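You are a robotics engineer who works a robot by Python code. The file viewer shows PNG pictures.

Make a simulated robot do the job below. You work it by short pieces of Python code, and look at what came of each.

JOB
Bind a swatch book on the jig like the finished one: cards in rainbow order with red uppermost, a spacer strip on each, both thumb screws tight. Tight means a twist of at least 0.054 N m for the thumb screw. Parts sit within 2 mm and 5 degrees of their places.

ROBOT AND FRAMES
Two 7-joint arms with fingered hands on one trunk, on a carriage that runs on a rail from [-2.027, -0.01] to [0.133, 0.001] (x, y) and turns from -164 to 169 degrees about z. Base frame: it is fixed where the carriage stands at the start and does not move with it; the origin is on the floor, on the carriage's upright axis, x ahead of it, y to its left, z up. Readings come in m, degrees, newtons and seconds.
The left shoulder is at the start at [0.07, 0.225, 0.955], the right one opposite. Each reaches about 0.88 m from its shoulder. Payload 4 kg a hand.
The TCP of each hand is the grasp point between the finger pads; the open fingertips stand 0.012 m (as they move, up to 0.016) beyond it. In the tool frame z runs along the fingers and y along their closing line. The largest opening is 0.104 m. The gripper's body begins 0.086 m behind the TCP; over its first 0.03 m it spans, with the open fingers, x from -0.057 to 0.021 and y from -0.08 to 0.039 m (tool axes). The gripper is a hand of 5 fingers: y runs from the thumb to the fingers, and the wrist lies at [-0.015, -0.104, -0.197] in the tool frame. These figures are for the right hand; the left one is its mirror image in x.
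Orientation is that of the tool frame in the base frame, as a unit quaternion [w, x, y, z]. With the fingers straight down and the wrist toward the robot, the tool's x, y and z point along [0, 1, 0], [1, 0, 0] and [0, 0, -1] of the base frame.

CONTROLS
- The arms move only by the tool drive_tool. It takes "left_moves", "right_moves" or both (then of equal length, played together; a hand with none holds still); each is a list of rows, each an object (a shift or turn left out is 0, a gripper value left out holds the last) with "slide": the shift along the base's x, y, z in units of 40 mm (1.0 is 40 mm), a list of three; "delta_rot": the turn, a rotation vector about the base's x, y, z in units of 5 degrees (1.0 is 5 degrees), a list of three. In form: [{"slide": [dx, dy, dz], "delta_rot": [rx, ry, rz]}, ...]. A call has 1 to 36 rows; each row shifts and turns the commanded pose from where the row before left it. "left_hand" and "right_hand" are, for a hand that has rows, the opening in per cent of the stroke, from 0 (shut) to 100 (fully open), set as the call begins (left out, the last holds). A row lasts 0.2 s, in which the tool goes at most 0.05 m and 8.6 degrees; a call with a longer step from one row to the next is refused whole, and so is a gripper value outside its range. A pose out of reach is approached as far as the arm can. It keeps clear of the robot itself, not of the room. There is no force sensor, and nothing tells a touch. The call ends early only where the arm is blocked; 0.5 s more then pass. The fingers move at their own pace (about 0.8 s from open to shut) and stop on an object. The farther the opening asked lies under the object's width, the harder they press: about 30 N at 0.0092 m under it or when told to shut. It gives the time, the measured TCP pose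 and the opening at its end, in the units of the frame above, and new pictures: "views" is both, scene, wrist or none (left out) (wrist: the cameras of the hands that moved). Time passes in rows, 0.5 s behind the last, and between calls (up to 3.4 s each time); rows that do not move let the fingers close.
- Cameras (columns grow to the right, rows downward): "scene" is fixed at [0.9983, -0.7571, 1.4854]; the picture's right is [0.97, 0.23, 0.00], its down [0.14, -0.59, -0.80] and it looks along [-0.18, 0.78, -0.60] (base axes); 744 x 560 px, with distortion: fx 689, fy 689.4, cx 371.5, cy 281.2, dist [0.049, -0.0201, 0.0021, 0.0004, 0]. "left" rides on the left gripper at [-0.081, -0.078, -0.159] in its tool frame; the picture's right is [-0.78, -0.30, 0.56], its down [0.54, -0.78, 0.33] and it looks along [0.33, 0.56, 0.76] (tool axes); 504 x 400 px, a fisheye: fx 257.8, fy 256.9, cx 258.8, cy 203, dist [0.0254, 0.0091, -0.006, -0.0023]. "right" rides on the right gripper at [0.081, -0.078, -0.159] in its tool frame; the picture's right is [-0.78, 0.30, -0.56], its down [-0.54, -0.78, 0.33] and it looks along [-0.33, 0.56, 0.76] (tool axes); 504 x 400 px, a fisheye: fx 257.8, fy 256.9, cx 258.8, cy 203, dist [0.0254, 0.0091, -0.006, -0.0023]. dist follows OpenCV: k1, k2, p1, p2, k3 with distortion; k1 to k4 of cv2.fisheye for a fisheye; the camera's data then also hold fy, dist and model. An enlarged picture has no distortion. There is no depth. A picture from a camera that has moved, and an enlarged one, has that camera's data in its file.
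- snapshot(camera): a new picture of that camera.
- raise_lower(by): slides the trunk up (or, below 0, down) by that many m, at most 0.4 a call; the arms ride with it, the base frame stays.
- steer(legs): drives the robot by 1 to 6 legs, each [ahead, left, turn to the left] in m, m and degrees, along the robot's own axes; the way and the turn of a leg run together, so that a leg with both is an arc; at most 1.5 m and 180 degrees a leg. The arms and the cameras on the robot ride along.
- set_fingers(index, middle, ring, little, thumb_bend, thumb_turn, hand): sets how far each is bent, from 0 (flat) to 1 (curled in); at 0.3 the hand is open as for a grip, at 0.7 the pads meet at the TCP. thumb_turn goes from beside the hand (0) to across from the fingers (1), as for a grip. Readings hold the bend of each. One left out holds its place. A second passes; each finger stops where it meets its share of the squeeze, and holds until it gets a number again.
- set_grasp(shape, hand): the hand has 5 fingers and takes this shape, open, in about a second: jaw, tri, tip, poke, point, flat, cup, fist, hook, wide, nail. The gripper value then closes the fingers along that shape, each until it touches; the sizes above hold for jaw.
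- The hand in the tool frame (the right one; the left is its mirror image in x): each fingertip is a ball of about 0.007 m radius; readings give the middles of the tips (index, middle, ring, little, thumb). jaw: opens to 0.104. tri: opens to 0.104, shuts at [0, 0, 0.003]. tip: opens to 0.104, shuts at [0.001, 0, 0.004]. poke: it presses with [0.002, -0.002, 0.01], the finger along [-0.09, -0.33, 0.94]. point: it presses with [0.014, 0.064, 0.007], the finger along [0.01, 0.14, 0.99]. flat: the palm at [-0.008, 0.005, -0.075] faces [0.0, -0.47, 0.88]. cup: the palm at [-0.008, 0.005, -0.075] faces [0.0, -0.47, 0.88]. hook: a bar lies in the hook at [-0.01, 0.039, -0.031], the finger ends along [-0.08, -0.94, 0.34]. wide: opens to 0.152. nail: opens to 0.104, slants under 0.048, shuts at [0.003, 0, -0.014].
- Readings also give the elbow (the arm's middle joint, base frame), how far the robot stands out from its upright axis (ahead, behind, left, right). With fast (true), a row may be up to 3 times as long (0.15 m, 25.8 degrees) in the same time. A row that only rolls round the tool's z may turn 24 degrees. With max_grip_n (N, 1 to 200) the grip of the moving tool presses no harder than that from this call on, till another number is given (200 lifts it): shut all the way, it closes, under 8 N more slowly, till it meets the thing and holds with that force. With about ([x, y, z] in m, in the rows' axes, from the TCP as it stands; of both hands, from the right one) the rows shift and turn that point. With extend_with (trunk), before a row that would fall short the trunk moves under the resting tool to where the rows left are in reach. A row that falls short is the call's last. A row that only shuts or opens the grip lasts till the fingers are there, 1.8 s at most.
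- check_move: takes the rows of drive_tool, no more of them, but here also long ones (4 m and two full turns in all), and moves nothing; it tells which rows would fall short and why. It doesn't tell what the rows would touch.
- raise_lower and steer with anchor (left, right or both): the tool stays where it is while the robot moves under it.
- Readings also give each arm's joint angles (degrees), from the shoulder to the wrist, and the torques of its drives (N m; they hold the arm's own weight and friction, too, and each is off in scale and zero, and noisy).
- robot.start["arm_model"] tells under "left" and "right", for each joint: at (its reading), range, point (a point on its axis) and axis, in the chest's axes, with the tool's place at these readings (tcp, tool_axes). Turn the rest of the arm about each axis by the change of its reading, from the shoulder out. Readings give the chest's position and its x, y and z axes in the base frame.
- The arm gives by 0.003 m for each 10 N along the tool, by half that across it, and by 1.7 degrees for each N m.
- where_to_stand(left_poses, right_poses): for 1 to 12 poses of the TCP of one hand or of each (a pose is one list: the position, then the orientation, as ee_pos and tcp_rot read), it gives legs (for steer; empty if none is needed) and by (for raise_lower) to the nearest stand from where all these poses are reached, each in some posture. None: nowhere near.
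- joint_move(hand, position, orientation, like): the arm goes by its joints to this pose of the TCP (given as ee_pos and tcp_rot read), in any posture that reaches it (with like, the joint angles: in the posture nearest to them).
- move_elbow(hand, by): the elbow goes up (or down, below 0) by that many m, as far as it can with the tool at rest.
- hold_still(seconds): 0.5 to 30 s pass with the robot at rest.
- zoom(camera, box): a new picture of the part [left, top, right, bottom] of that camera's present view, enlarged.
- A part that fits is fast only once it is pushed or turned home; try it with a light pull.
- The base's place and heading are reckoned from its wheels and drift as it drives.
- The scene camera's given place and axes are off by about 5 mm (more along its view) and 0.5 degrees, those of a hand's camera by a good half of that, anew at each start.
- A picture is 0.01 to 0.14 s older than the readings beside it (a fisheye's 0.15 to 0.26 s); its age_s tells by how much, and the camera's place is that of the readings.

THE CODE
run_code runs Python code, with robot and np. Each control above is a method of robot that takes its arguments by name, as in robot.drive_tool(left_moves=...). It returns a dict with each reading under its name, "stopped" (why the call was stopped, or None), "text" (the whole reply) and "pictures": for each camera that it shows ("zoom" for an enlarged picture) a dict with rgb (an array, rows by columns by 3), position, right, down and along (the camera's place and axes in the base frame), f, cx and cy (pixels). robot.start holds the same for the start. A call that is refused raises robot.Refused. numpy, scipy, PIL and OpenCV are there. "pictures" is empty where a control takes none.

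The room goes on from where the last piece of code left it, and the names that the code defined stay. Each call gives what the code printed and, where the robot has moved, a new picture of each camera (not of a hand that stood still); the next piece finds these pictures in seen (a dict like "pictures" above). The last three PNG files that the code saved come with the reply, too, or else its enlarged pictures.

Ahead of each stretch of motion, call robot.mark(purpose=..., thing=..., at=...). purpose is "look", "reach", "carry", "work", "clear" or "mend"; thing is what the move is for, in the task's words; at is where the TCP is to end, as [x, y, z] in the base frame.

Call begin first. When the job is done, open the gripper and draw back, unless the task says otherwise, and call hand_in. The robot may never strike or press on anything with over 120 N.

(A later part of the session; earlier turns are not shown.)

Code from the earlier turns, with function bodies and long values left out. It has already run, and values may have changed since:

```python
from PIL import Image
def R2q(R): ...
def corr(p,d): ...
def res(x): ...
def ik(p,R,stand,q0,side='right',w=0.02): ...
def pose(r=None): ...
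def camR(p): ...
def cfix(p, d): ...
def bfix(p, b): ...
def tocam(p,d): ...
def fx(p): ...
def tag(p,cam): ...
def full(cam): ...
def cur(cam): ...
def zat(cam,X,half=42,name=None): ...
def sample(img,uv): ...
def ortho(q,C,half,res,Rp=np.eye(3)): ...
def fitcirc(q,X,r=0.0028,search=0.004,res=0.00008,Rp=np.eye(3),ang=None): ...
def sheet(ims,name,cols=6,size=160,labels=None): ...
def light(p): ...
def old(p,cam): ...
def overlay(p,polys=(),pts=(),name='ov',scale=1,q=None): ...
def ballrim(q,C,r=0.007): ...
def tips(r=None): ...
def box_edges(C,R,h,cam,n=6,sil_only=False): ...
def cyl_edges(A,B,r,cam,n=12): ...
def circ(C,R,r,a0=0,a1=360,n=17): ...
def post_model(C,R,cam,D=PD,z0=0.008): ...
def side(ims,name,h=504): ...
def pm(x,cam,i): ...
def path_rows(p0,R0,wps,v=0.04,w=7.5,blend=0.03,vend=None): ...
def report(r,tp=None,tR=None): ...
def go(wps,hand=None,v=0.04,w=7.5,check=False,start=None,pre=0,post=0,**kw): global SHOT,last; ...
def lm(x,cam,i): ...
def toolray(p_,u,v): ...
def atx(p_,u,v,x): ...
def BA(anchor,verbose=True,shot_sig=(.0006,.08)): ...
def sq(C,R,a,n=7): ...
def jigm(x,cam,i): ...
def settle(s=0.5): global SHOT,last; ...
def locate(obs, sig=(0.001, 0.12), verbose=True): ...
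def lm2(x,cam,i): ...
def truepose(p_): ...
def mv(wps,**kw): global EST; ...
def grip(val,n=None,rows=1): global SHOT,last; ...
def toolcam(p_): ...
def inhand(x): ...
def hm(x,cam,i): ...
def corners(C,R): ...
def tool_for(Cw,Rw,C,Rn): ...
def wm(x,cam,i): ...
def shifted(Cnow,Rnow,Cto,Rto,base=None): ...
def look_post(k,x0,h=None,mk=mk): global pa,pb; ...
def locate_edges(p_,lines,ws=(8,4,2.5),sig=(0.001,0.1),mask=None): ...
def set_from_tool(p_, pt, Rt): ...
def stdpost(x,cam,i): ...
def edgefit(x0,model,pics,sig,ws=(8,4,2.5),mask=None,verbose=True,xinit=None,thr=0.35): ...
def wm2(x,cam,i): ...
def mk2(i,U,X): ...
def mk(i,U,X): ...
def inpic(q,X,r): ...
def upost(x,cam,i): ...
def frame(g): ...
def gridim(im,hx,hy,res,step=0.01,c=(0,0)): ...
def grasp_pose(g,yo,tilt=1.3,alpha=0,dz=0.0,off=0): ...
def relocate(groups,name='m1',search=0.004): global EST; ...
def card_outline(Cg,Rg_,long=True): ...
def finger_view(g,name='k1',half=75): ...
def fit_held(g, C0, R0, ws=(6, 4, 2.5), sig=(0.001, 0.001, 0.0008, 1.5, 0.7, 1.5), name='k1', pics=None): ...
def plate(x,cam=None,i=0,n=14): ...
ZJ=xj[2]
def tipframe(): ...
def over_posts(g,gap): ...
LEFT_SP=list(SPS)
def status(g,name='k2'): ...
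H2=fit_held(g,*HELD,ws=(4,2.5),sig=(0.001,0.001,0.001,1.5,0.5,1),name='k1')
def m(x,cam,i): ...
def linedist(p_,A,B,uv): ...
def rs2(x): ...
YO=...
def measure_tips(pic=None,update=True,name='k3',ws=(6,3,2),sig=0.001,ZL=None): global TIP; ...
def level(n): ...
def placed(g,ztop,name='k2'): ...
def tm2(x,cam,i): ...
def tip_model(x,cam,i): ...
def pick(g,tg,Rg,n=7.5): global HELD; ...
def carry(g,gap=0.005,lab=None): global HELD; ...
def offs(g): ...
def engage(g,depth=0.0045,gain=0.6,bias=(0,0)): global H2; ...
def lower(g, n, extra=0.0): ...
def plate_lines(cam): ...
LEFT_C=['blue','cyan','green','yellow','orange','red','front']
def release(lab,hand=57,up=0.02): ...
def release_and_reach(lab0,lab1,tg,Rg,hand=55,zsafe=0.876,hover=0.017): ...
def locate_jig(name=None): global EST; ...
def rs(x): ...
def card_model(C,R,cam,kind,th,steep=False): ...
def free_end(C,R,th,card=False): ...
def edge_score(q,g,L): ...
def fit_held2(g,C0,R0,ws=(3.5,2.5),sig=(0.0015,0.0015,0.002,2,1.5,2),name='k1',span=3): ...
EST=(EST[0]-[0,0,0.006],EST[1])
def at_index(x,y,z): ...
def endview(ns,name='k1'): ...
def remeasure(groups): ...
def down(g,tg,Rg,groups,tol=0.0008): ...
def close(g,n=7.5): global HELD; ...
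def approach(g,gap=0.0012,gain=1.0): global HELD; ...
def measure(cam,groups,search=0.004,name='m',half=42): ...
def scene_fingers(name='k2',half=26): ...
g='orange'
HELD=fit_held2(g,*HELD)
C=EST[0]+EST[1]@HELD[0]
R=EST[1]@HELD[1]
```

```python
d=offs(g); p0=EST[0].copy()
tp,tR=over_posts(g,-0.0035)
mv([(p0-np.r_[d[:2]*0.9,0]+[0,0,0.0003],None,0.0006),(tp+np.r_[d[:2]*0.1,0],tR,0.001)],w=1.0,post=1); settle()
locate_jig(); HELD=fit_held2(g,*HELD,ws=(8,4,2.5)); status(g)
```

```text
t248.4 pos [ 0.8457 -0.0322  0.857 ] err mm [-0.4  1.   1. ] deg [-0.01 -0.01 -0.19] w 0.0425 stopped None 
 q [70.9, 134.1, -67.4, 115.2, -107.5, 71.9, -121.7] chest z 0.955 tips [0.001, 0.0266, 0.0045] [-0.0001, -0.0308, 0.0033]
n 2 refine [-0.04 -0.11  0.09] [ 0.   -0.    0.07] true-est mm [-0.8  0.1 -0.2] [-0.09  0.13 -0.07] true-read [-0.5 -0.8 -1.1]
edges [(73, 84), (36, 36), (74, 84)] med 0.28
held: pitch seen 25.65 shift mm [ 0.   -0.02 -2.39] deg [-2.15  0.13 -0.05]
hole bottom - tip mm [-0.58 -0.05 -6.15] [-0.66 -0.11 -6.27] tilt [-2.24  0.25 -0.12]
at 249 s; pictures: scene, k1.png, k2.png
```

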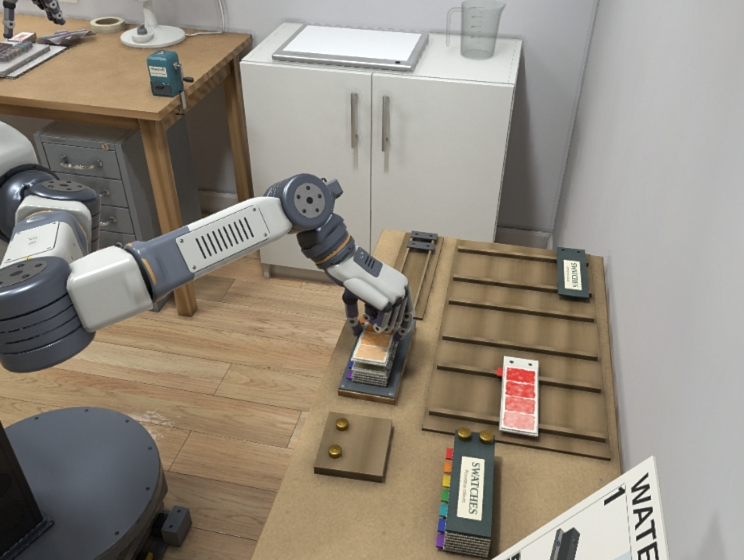

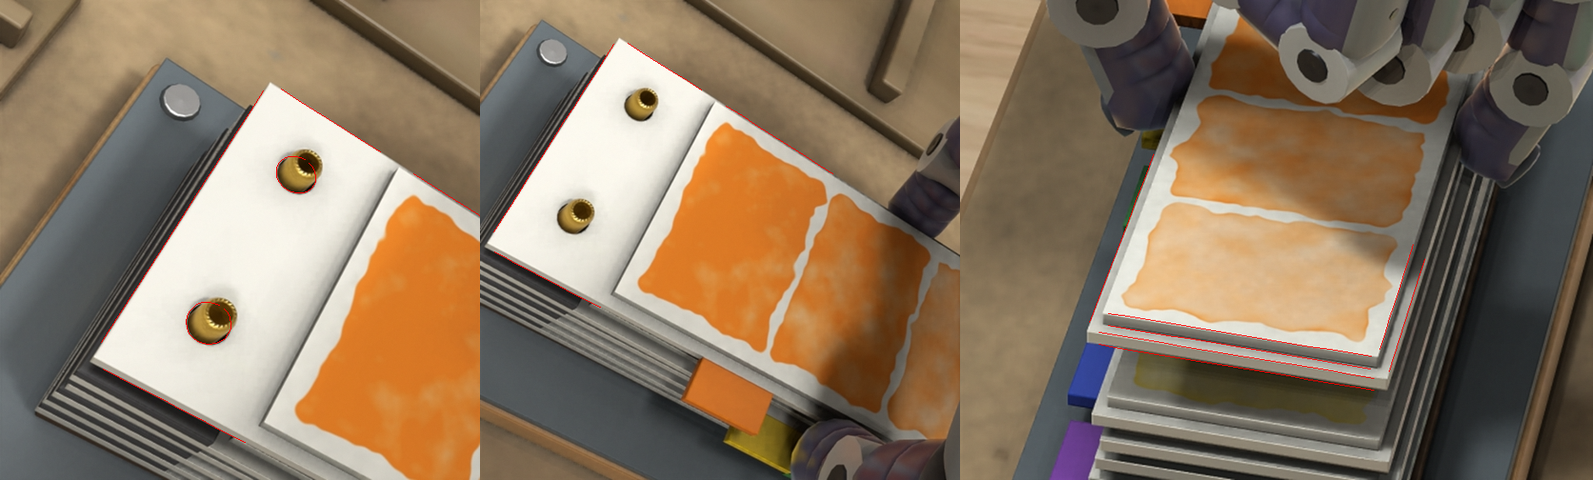

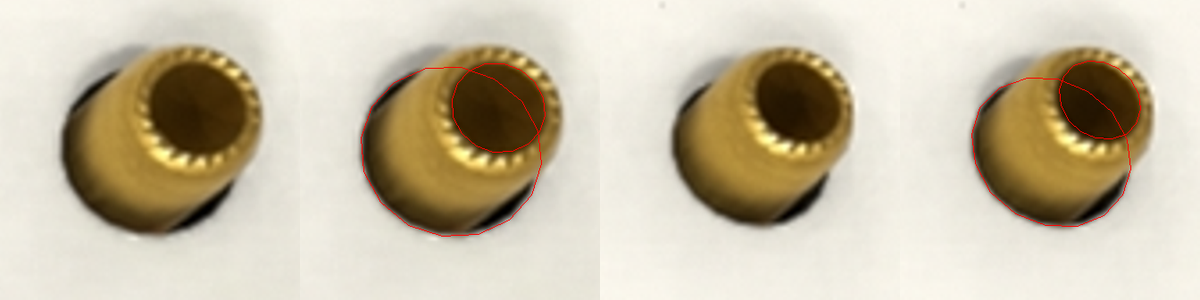

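```python
lower(g,10,extra=0.001)
prev=g; g='sp6'; LEFT_SP.remove(g); remeasure(['sp6','sp7'])
tg,Rg=grasp_pose(g,-0.003,alpha=3,tilt=0.5,dz=0.0002)
release_and_reach('orange card','spacer strip',tg,Rg,hand=56,zsafe=0.881)
relocate(['sp6','sp7','front'],name=None); finger_view(g)
placed(prev,level(11),name='k2'); measure_tips()
```

```text
release height 3.5
t249.6 pos [ 0.8464 -0.0342  0.8543] err mm [ 0.8 -1.   1. ] deg [ 0.08 -0.14 -0.12] w 0.0425 stopped None 
 q [70.9, 134.1, -67.9, 115.3, -107.8, 71.5, -121.4] chest z 0.955 tips [0.001, 0.0266, 0.0045] [-0.0001, -0.0308, 0.0033]
sp6 moved [[0.05, 0.13], [0.08, 0.17]]
t251.3 pos [ 0.8454 -0.0322  0.8734] err mm [-0.2  1.   0.1] deg [ 0.08 -0.14 -0.12] w 0.0582 stopped None 
 q [69.9, 134.1, -64.1, 114.1, -105.4, 73.6, -123.1] chest z 0.955 tips [-0.0011, 0.0363, 0.0045] [0.0, -0.0369, 0.003]
t253.9 pos [0.8564 0.2578 0.8365] err mm [0.2 1.4 0.6] deg [-0.16 -0.39 -0.16] w 0.0582 stopped None 
 q [53.0, 82.7, -35.8, 98.7, -129.6, 98.3, -103.9] chest z 0.9557 tips [-0.0011, 0.0363, 0.0045] [0.0, -0.0369, 0.003]
shot corr world mm [-0.25 -1.25  0.19] deg [-0.   -0.01  0.07] rms 0.41
n 6 true-est mm [-0.8 -0.6  1.3] [-0.16 -0.16 -0.02] true-read [-0.8 -2.   0.6]
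edges [(41, 45), (30, 34)] med 0.24
placed orange shift mm [ 0.06 -1.74 -0.08] yaw -0.01 centre shift [ 0.05 -1.74]
tips vs pockets mm [array([0.01, 0.17]), array([0.13, 0.26])] moved [array([-0.08, -0.07]), array([-0.06, -0.01])]
at 254 s; pictures: scene, right, k1.png, k2.png, k3.png
```

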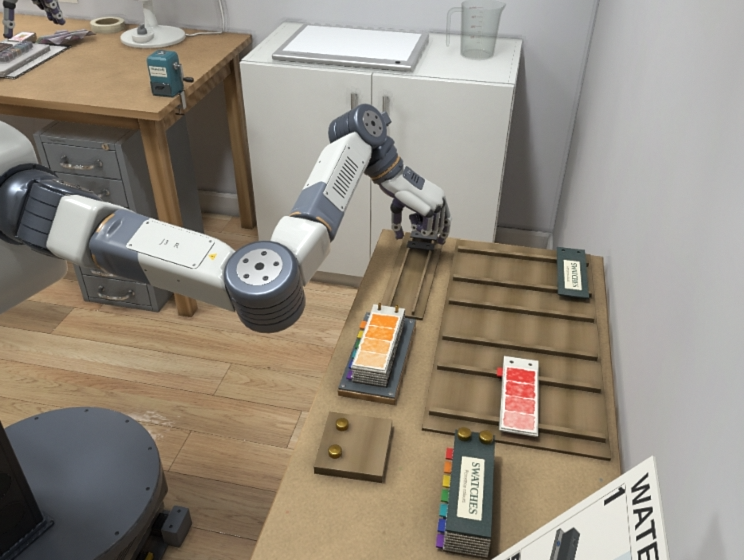

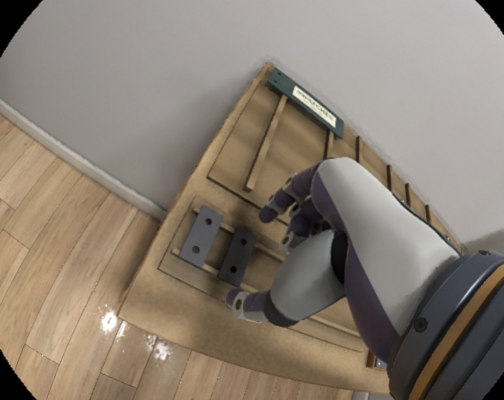

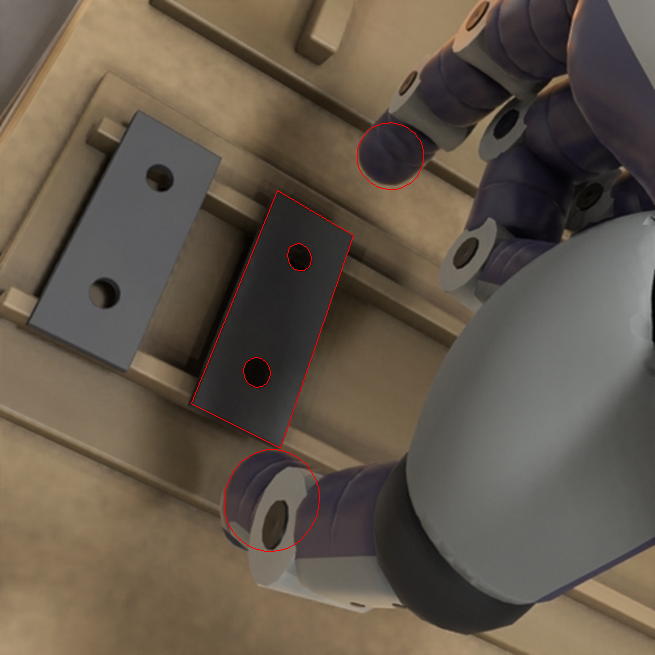

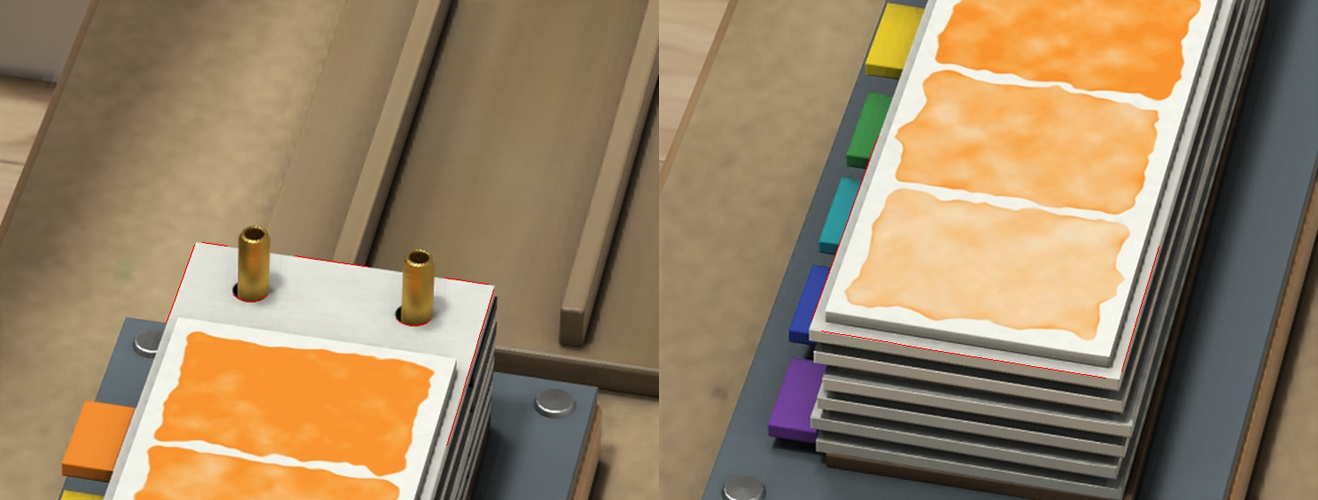

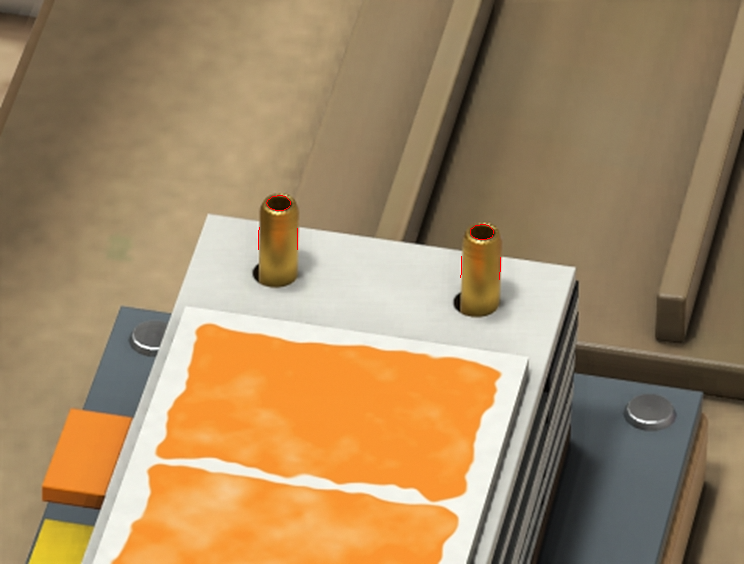

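```python
down(g,tg,Rg,['sp6','sp7','front'],tol=0.0007); finger_view(g)
```

```text
t255.6 pos [0.8589 0.2578 0.8171] err mm [ 2.7  1.4 -1.8] deg [ 0.08  0.34 -0.22] w 0.0582 stopped None 
 q [50.5, 83.6, -36.9, 98.5, -128.8, 94.7, -102.1] chest z 0.9557 tips [-0.0011, 0.0363, 0.0045] [0.0, -0.0369, 0.003]
shot corr world mm [ 0.91 -1.63 -1.14] deg [-0.01 -0.01  0.15] rms 0.59
n 6 true-est mm [ 2.1  0.6 -1.5] [0.2  0.39 0.  ] true-read [-0.6 -0.7  0. ]
t256.5 pos [0.8579 0.258  0.819 ] err mm [1.  1.4 0.6] deg [-0.04 -0.13 -0.22] w 0.0582 stopped None 
 q [50.5, 83.7, -36.8, 98.9, -128.7, 94.9, -101.9] chest z 0.9557 tips [-0.0011, 0.0363, 0.0045] [0.0, -0.0369, 0.003]
shot corr world mm [-0.71 -1.14  0.05] deg [-0.01 -0.03  0.03] rms 0.38
n 6 true-est mm [-0.5  0.   0.1] [0.03 0.01 0.01] true-read [-1.5 -1.2 -0.3]
balls in part frame mm [array([36.1, -2.7, -0.7]), array([-35.9,  -2.8,   0.1])]
at 257 s; pictures: scene, right, k1.png
```

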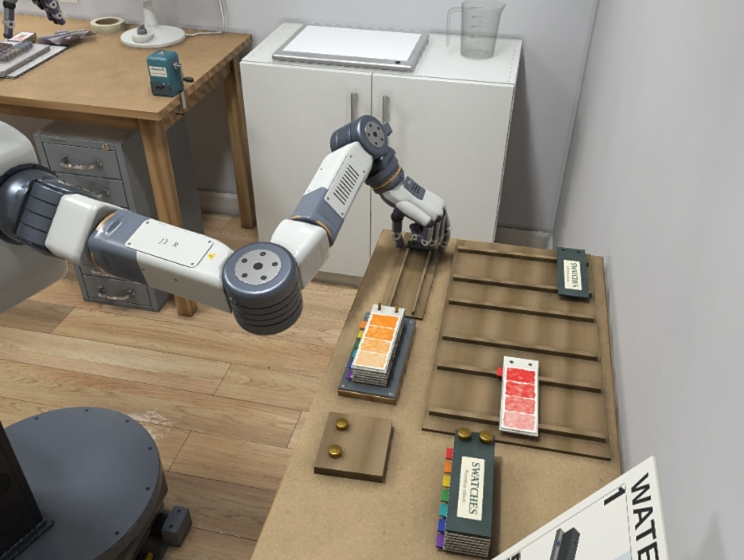

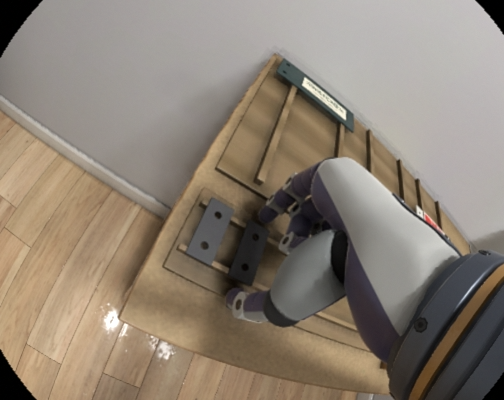

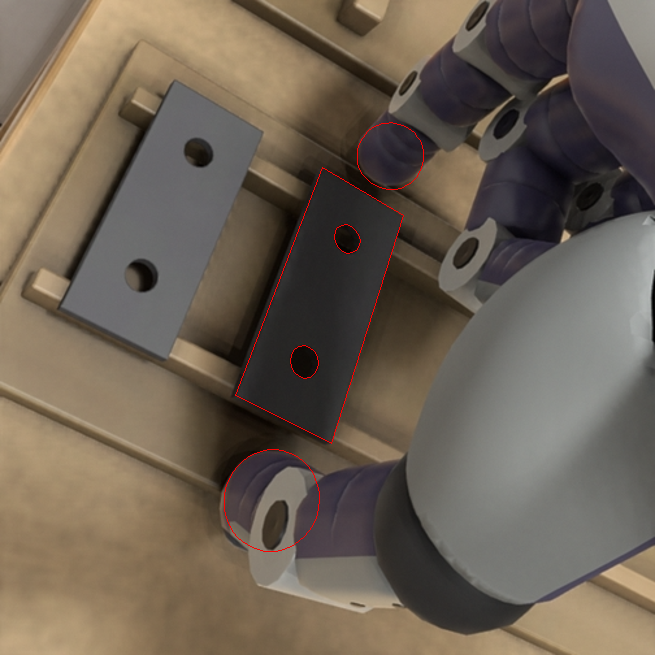

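```python
close(g); carry(g,gap=0.0055,lab='spacer strip')
```

```text
t258.2 pos [0.8579 0.258  0.8187] err mm [1.5 1.3 0.2] deg [-0.07 -0.14 -0.23] w 0.0426 stopped None 
 q [50.5, 83.7, -36.8, 98.9, -128.6, 94.9, -101.9] chest z 0.9557 tips [-0.0007, 0.0282, 0.0037] [0.0002, -0.0298, 0.003]
t261.1 pos [0.8436 0.0282 0.8647] err mm [-1.1  0.2 -0.6] deg [-0.06 -0.33  0.19] w 0.0418 stopped None 
 q [65.7, 128.9, -61.4, 114.8, -104.6, 71.4, -114.3] chest z 0.9539 tips [-0.0007, 0.0282, 0.0037] [0.0002, -0.0298, 0.003]
n 2 refine [-0.02 -0.02 -0.1 ] [ 0.   -0.    0.03] true-est mm [-2.  -0.7  0.3] [-0.18 -0.13  0.19] true-read [-0.9 -0.8  0.8]
edges [(67, 70), (38, 38)] med 0.32
held: pitch seen 25.95 shift mm [-0.25 -0.36 -0.35] deg [ 0.32 -0.09 -0.06]
hole bottom - tip mm [-2.17 -1.08  5.4 ] [-2.29 -1.02  5.5 ] tilt [ 0.14 -0.21  0.13]
at 262 s; pictures: scene, right, k1.png, k2.png
```

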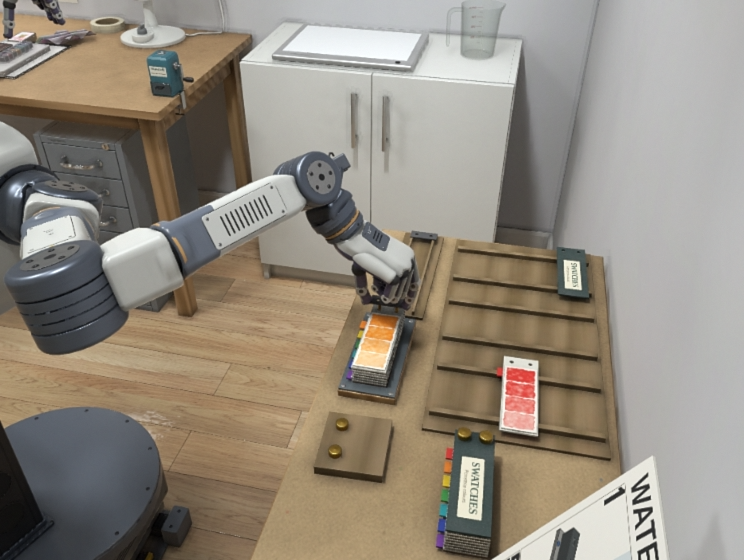

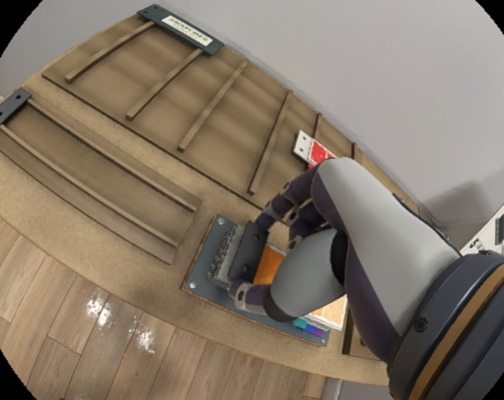

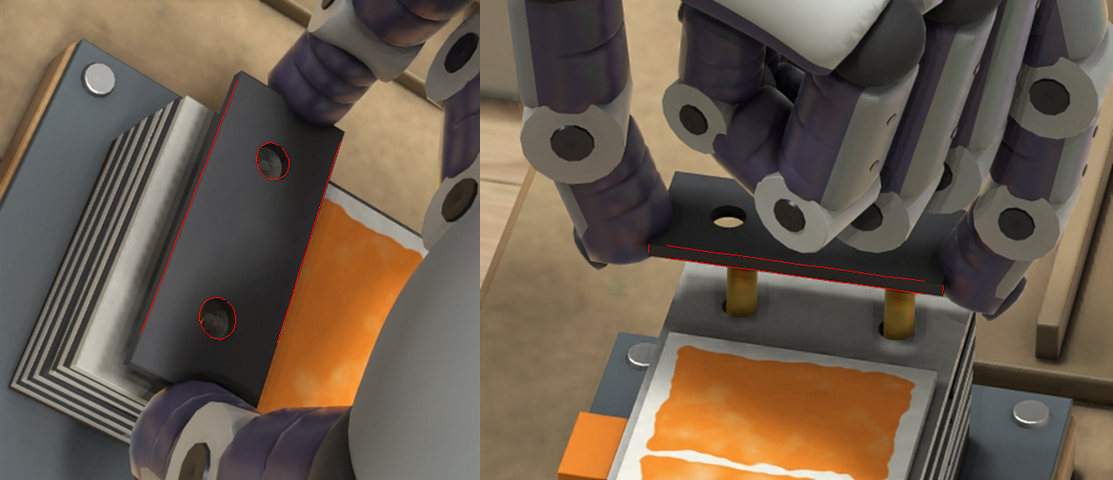

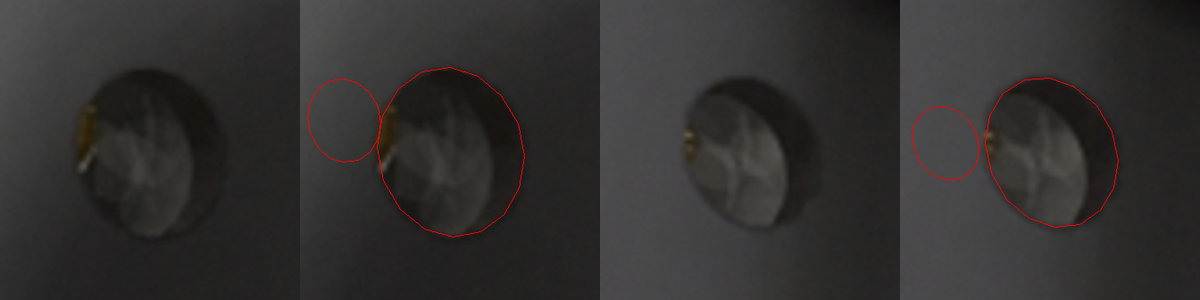

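```python
approach(g,gap=0.0012,gain=0.85)
```

```text
t262.3 pos [0.8467 0.0279 0.861 ] err mm [ 2.1 -0.3 -0.4] deg [ 0.26 -0.41  0.05] w 0.0418 stopped None 
 q [65.6, 128.6, -62.1, 114.4, -105.1, 70.8, -114.1] chest z 0.9539 tips [-0.0007, 0.0282, 0.0037] [0.0002, -0.0298, 0.003]
n 2 refine [-0.05  0.07  0.03] [0.   0.   0.01] true-est mm [ 0.9 -0.4 -0.3] [ 0.22 -0.22  0.1 ] true-read [-1.3 -0.  -0.1]
edges [(70, 70), (37, 38)] med 0.22
held: pitch seen 26.02 shift mm [-0.07  0.09  0.15] deg [0.04 0.04 0.06]
hole bottom - tip mm [ 0.52 -0.44  1.02] [ 0.4  -0.38  1.1 ] tilt [ 0.26 -0.18  0.16]
at 263 s; pictures: scene, right, k1.png, k2.png
```

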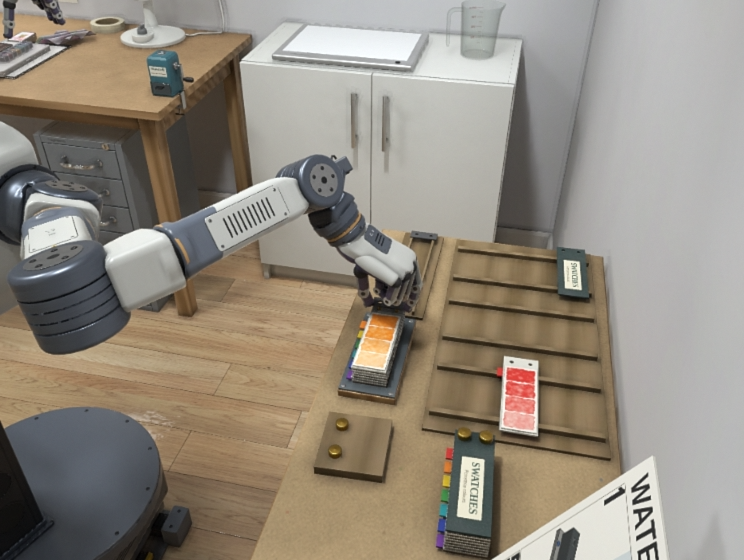

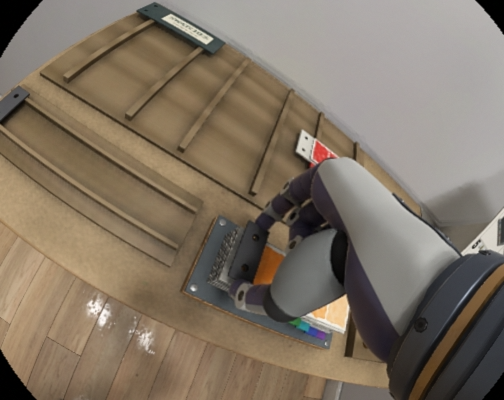

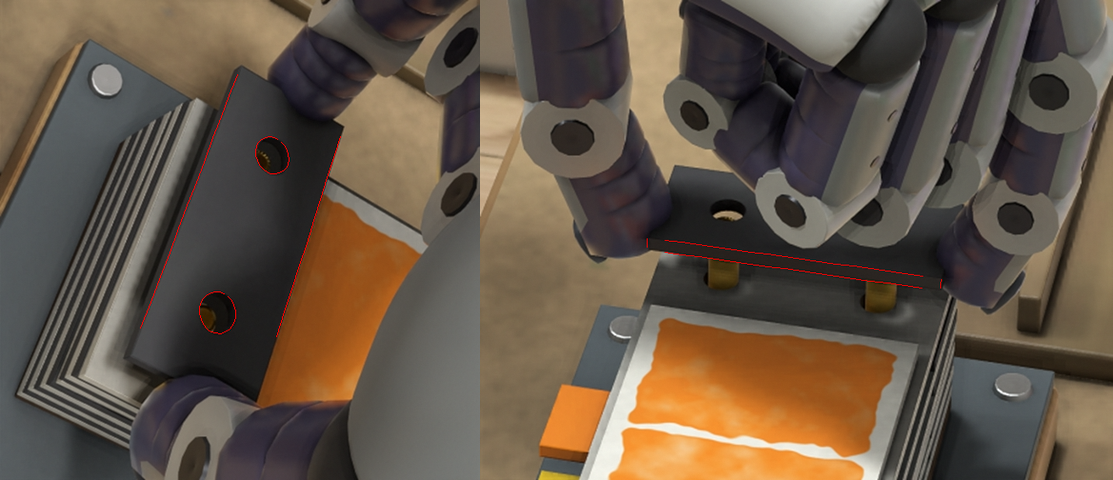

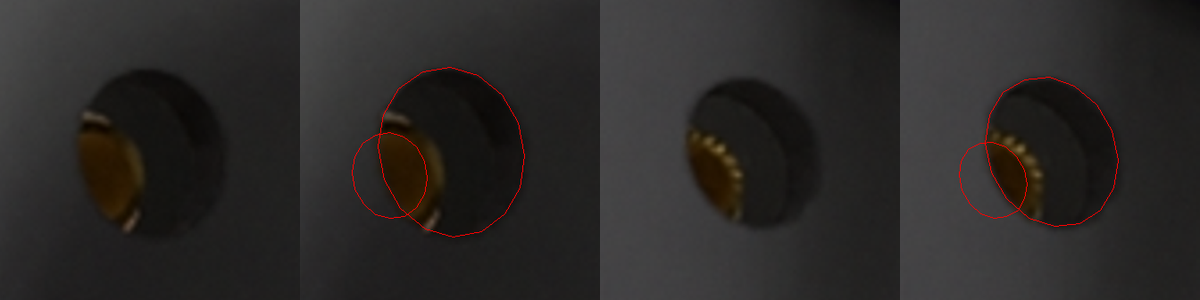

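```python
engage(g,depth=0.0042,gain=0.7)
```

```text
t264.1 pos [0.8473 0.0286 0.8565] err mm [2.1 0.4 0.7] deg [ 0.12 -0.26 -0.05] w 0.0417 stopped None 
 q [65.5, 128.4, -62.8, 114.6, -105.7, 70.2, -113.5] chest z 0.9539 tips [-0.0007, 0.0282, 0.0037] [0.0002, -0.0298, 0.003]
n 2 refine [ 0.    0.09 -0.01] [ 0.   -0.    0.03] true-est mm [0.9 1.  0.7] [ 0.04 -0.01  0.03] true-read [-1.2  0.5  0.1]
edges [(67, 70), (37, 38)] med 0.27
held: pitch seen 25.99 shift mm [-0.16 -0.07  0.08] deg [-0.27 -0.06 -0.05]
hole bottom - tip mm [ 1.14  0.79 -3.54] [ 1.02  0.87 -3.46] tilt [ 0.3  -0.18  0.19]
at 265 s; pictures: scene, right, k1.png, k2.png
```

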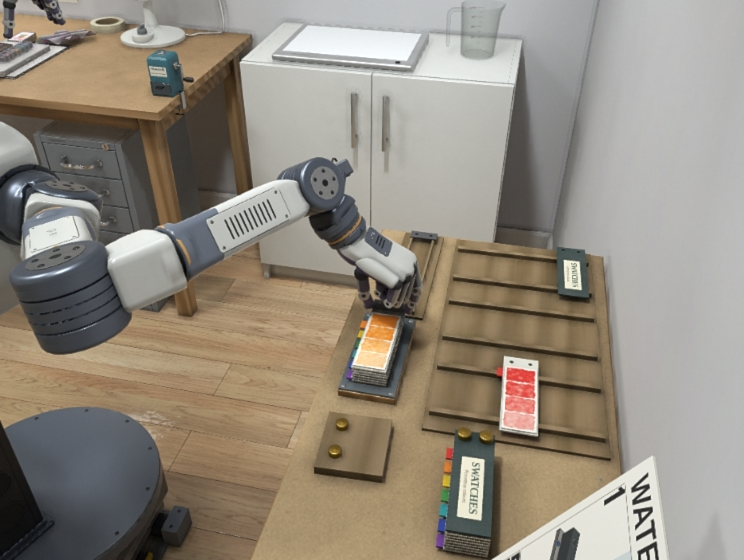

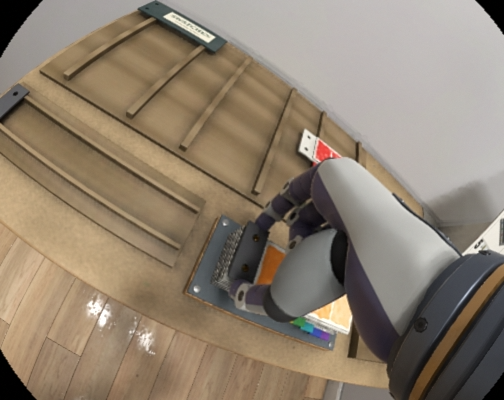

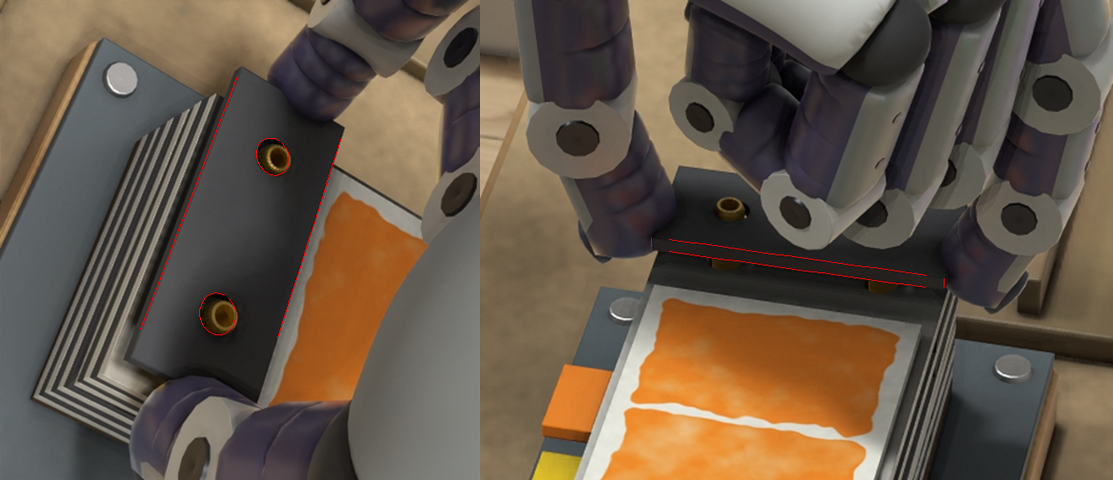

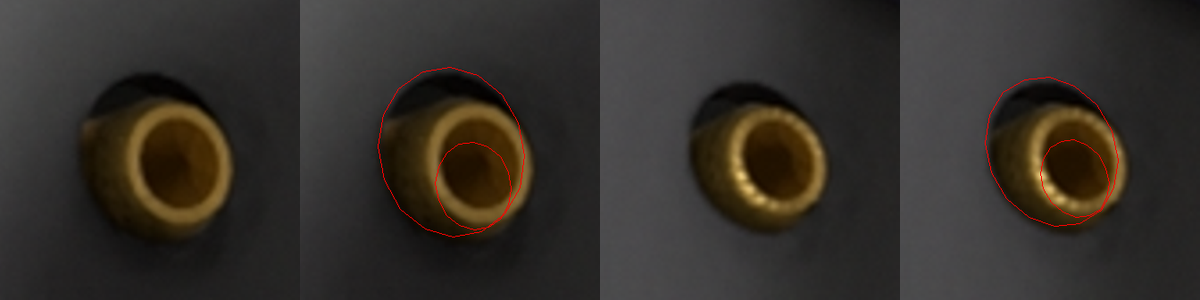

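```python
HELD=H2; lower(g,11,extra=-0.0005)
prev=g; g='red'; LEFT_C.remove(g)
tg,Rg=grasp_pose(g,YO[g],tilt=0.8,dz=0.0001)
release_and_reach('spacer strip','red card',tg,Rg,hand=56,zsafe=0.881)
relocate(['red','front','rivFR','rivFL'],name=None); finger_view(g)
placed(prev,level(12)-0.0012,name='k2'); measure_tips(update=False)
```

```text
release height 2.0
t265.7 pos [0.8453 0.0272 0.8537] err mm [-0.1 -1.3  1.5] deg [-0.08 -0.09 -0.16] w 0.0417 stopped None 
 q [65.6, 128.6, -63.7, 115.0, -106.1, 69.6, -113.2] chest z 0.9539 tips [-0.0007, 0.0282, 0.0037] [0.0002, -0.0298, 0.003]
t267.5 pos [0.8478 0.028  0.8718] err mm [ 2.4 -0.5 -0.4] deg [-0.08 -0.09 -0.16] w 0.0596 stopped None 
 q [66.5, 128.2, -61.0, 114.0, -104.7, 72.6, -114.9] chest z 0.9569 tips [0.0007, 0.036, 0.0037] [-0.0004, -0.0373, 0.0032]
t269.9 pos [ 1.0491 -0.0718  0.8364] err mm [ 1.8 -0.1 -0.4] deg [-0.01 -0.17 -0.38] w 0.0596 stopped None 
 q [62.6, 110.6, -64.7, 61.3, -97.4, 59.1, -153.8] chest z 0.9523 tips [0.0007, 0.036, 0.0037] [-0.0004, -0.0373, 0.0032]
shot corr world mm [ 0.33 -1.16 -0.71] deg [-0.05  0.02  0.  ] rms 0.46
n 2 true-est mm [-0.2  0.   0.4] [-0.04 -0.07 -0.39] true-read [-2.   0.1  0.6]
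edges [(52, 57)] med 0.25
placed sp6 shift mm [ 0.37 -0.23 -0.01] yaw -0.19 centre shift [ 0.37 -0.23]
tips vs pockets mm [array([0.29, 0.22]), array([0.22, 0.2 ])] moved [array([0.28, 0.05]), array([ 0.1 , -0.05])]
at 270 s; pictures: scene, right, k1.png, k2.png, k3.png
```

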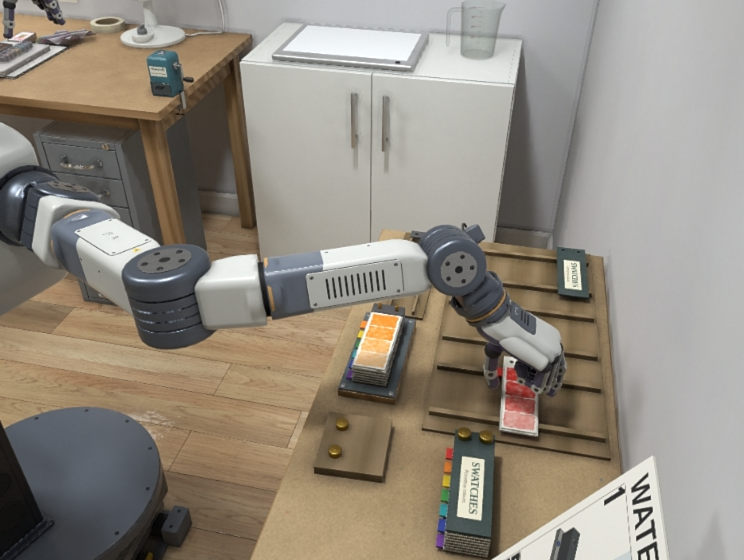

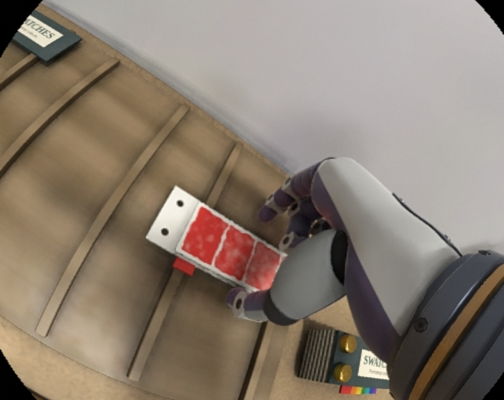

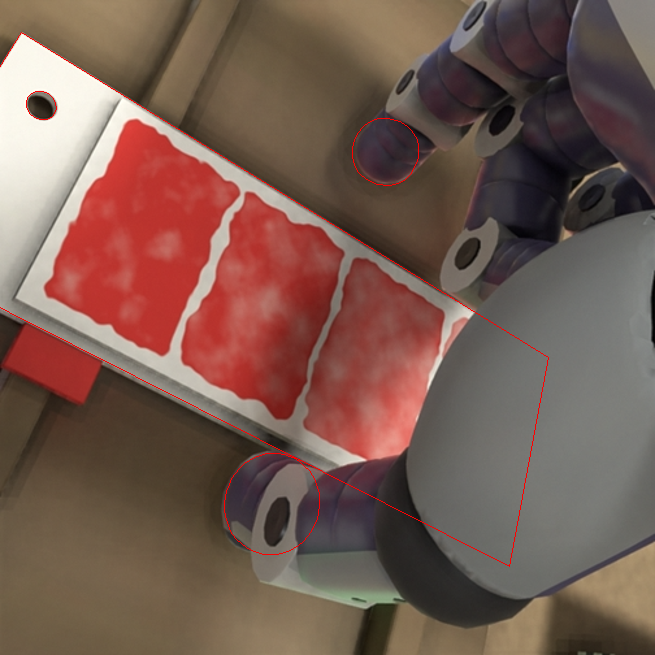

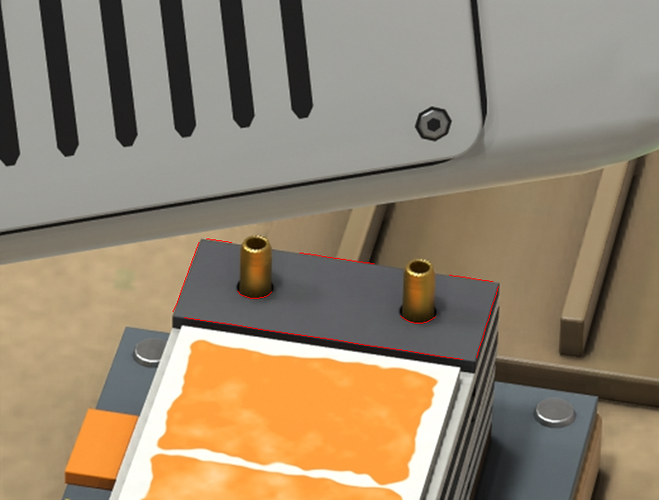

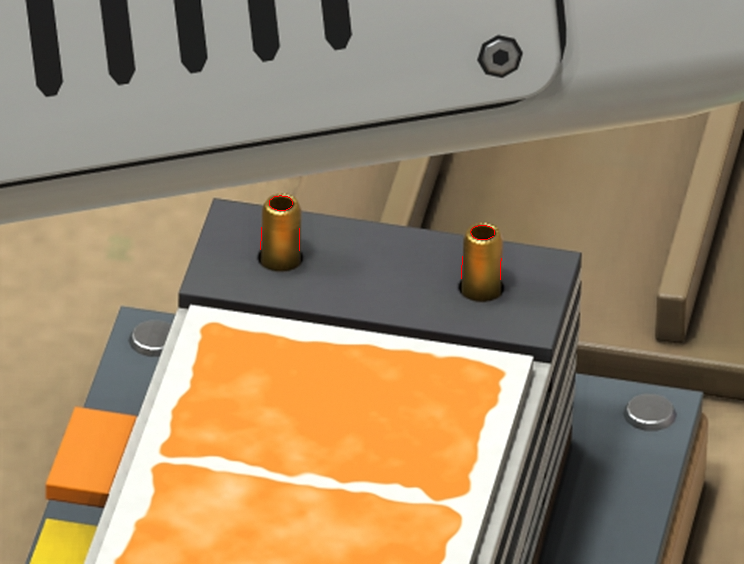

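```python
measure_tips(name=None)
def level(n): return ZJ+0.003+0.00239*n
PFIN=[zat('right',np.array([0.992,-0.19,0.83]),40),zat('scene',np.array([0.992,-0.19,0.835]),26)]
PFIN=[fx(p_) for p_ in PFIN]
side([Image.fromarray(p_['rgb']) for p_ in PFIN],'k3',h=560)
down(g,tg,Rg,['red','front','rivFR'],tol=0.0007); finger_view(g); scene_fingers()
```

```text
tips vs pockets mm [array([0.3 , 0.21]), array([0.23, 0.21])] moved [array([0.28, 0.04]), array([ 0.1 , -0.05])]
t271.4 pos [ 1.049  -0.0709  0.8192] err mm [ 1.7  0.8 -0.6] deg [ 0.07 -0.25  0.1 ] w 0.0596 stopped None 
 q [63.1, 110.8, -68.4, 62.1, -96.1, 56.1, -153.3] chest z 0.9523 tips [0.0007, 0.036, 0.0037] [-0.0004, -0.0373, 0.0032]
shot corr world mm [ 0.75 -0.41 -0.25] deg [-0.02 -0.01  0.03] rms 0.31
n 2 true-est mm [-0.3 -0.  -0.6] [-0.01  0.01  0.15] true-read [-2.  -0.5 -0. ]
balls in part frame mm [array([ 35.7, -63.4,  -0.6]), array([-36.3, -63.6,  -0.6])]
at 272 s; pictures: scene, right, k3.png, k1.png, k2.png
```

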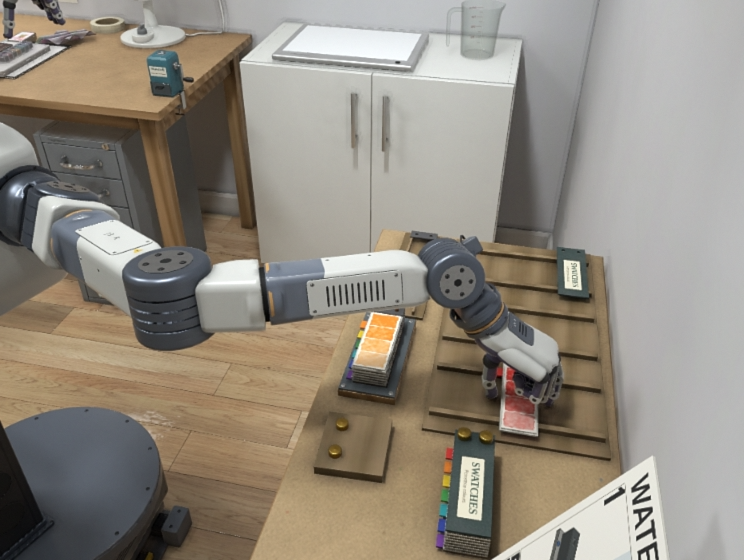

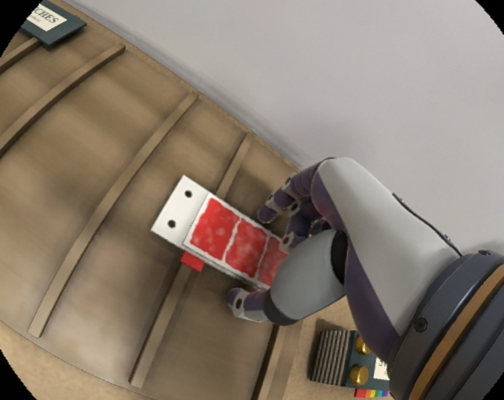

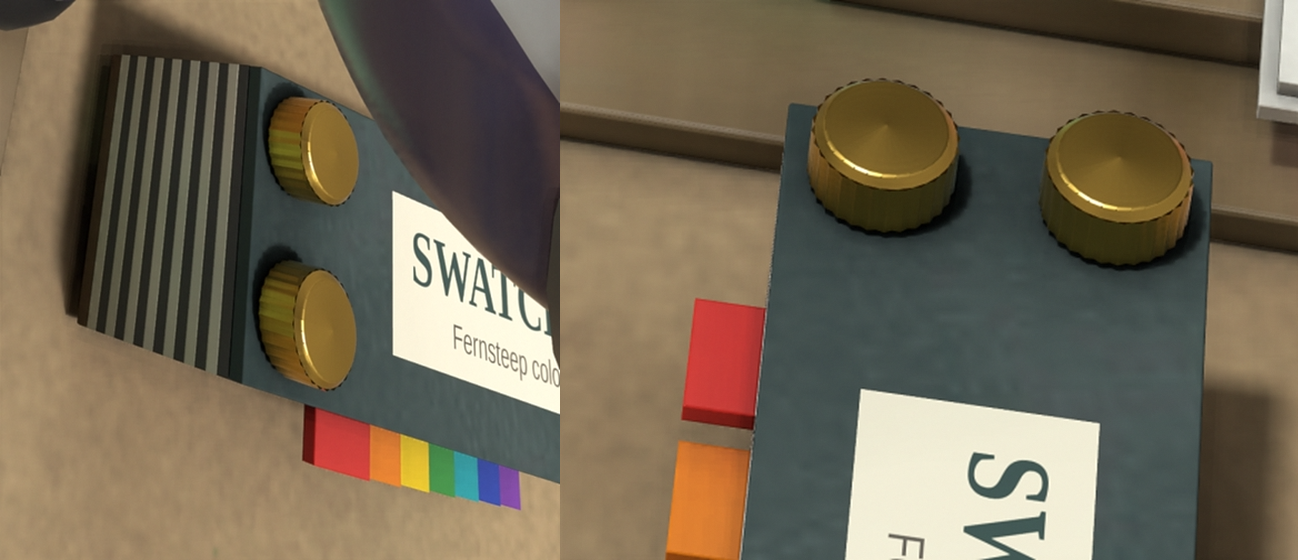

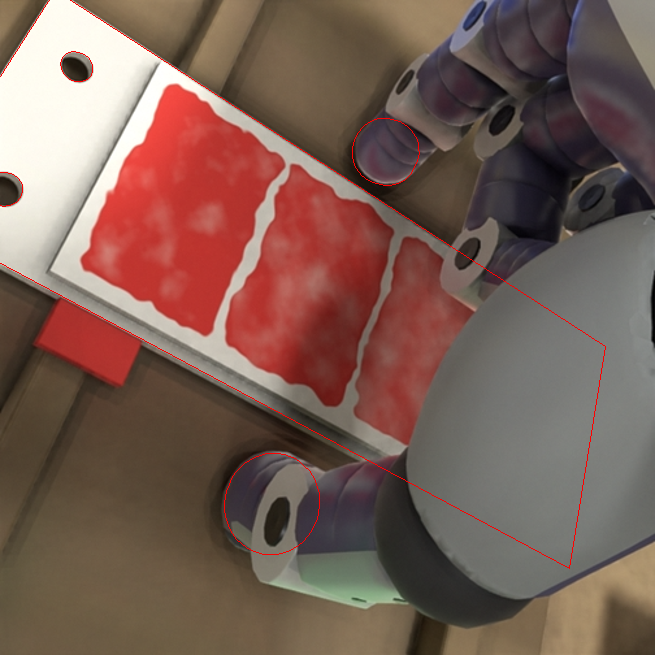

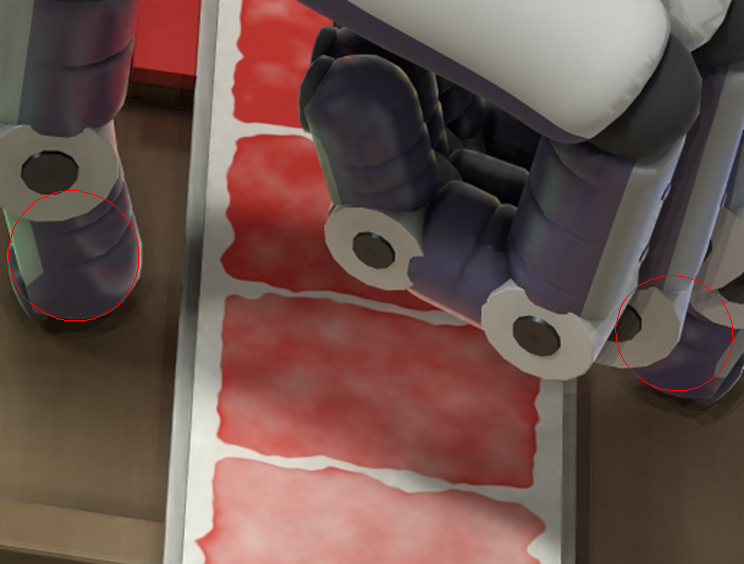

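```python
close(g); carry(g,gap=0.006)
```

```text
t273.5 pos [ 1.0491 -0.0712  0.8192] err mm [ 2.1  0.5 -0.1] deg [ 0.08 -0.26 -0.05] w 0.0436 stopped None 
 q [63.1, 110.8, -68.5, 62.1, -96.1, 56.1, -153.3] chest z 0.9523 tips [0.0018, 0.0266, 0.0038] [0.0001, -0.0312, 0.0027]
t276.1 pos [ 0.8452 -0.0316  0.8641] err mm [ 0.3  1.  -1.5] deg [-0.08  0.23 -0.17] w 0.0429 stopped None 
 q [68.3, 135.5, -65.9, 114.2, -103.8, 69.4, -122.3] chest z 0.9551 tips [0.0018, 0.0266, 0.0038] [0.0001, -0.0312, 0.0027]
n 2 refine [-0.03 -0.08  0.07] [ 0.   -0.    0.06] true-est mm [-0.3 -0.1 -0.9] [-0.26  0.32 -0.13] true-read [-0.7 -1.1  0.4]
edges [(80, 84), (36, 36), (77, 84)] med 0.47
held: pitch seen 26.25 shift mm [-1.28  0.72  0.81] deg [ 0.47 -0.12  0.43]
hole bottom - tip mm [-1.47  0.49  5.7 ] [-1.41  0.62  5.6 ] tilt [0.21 0.21 0.3 ]
at 277 s; pictures: scene, right, k1.png, k2.png
```

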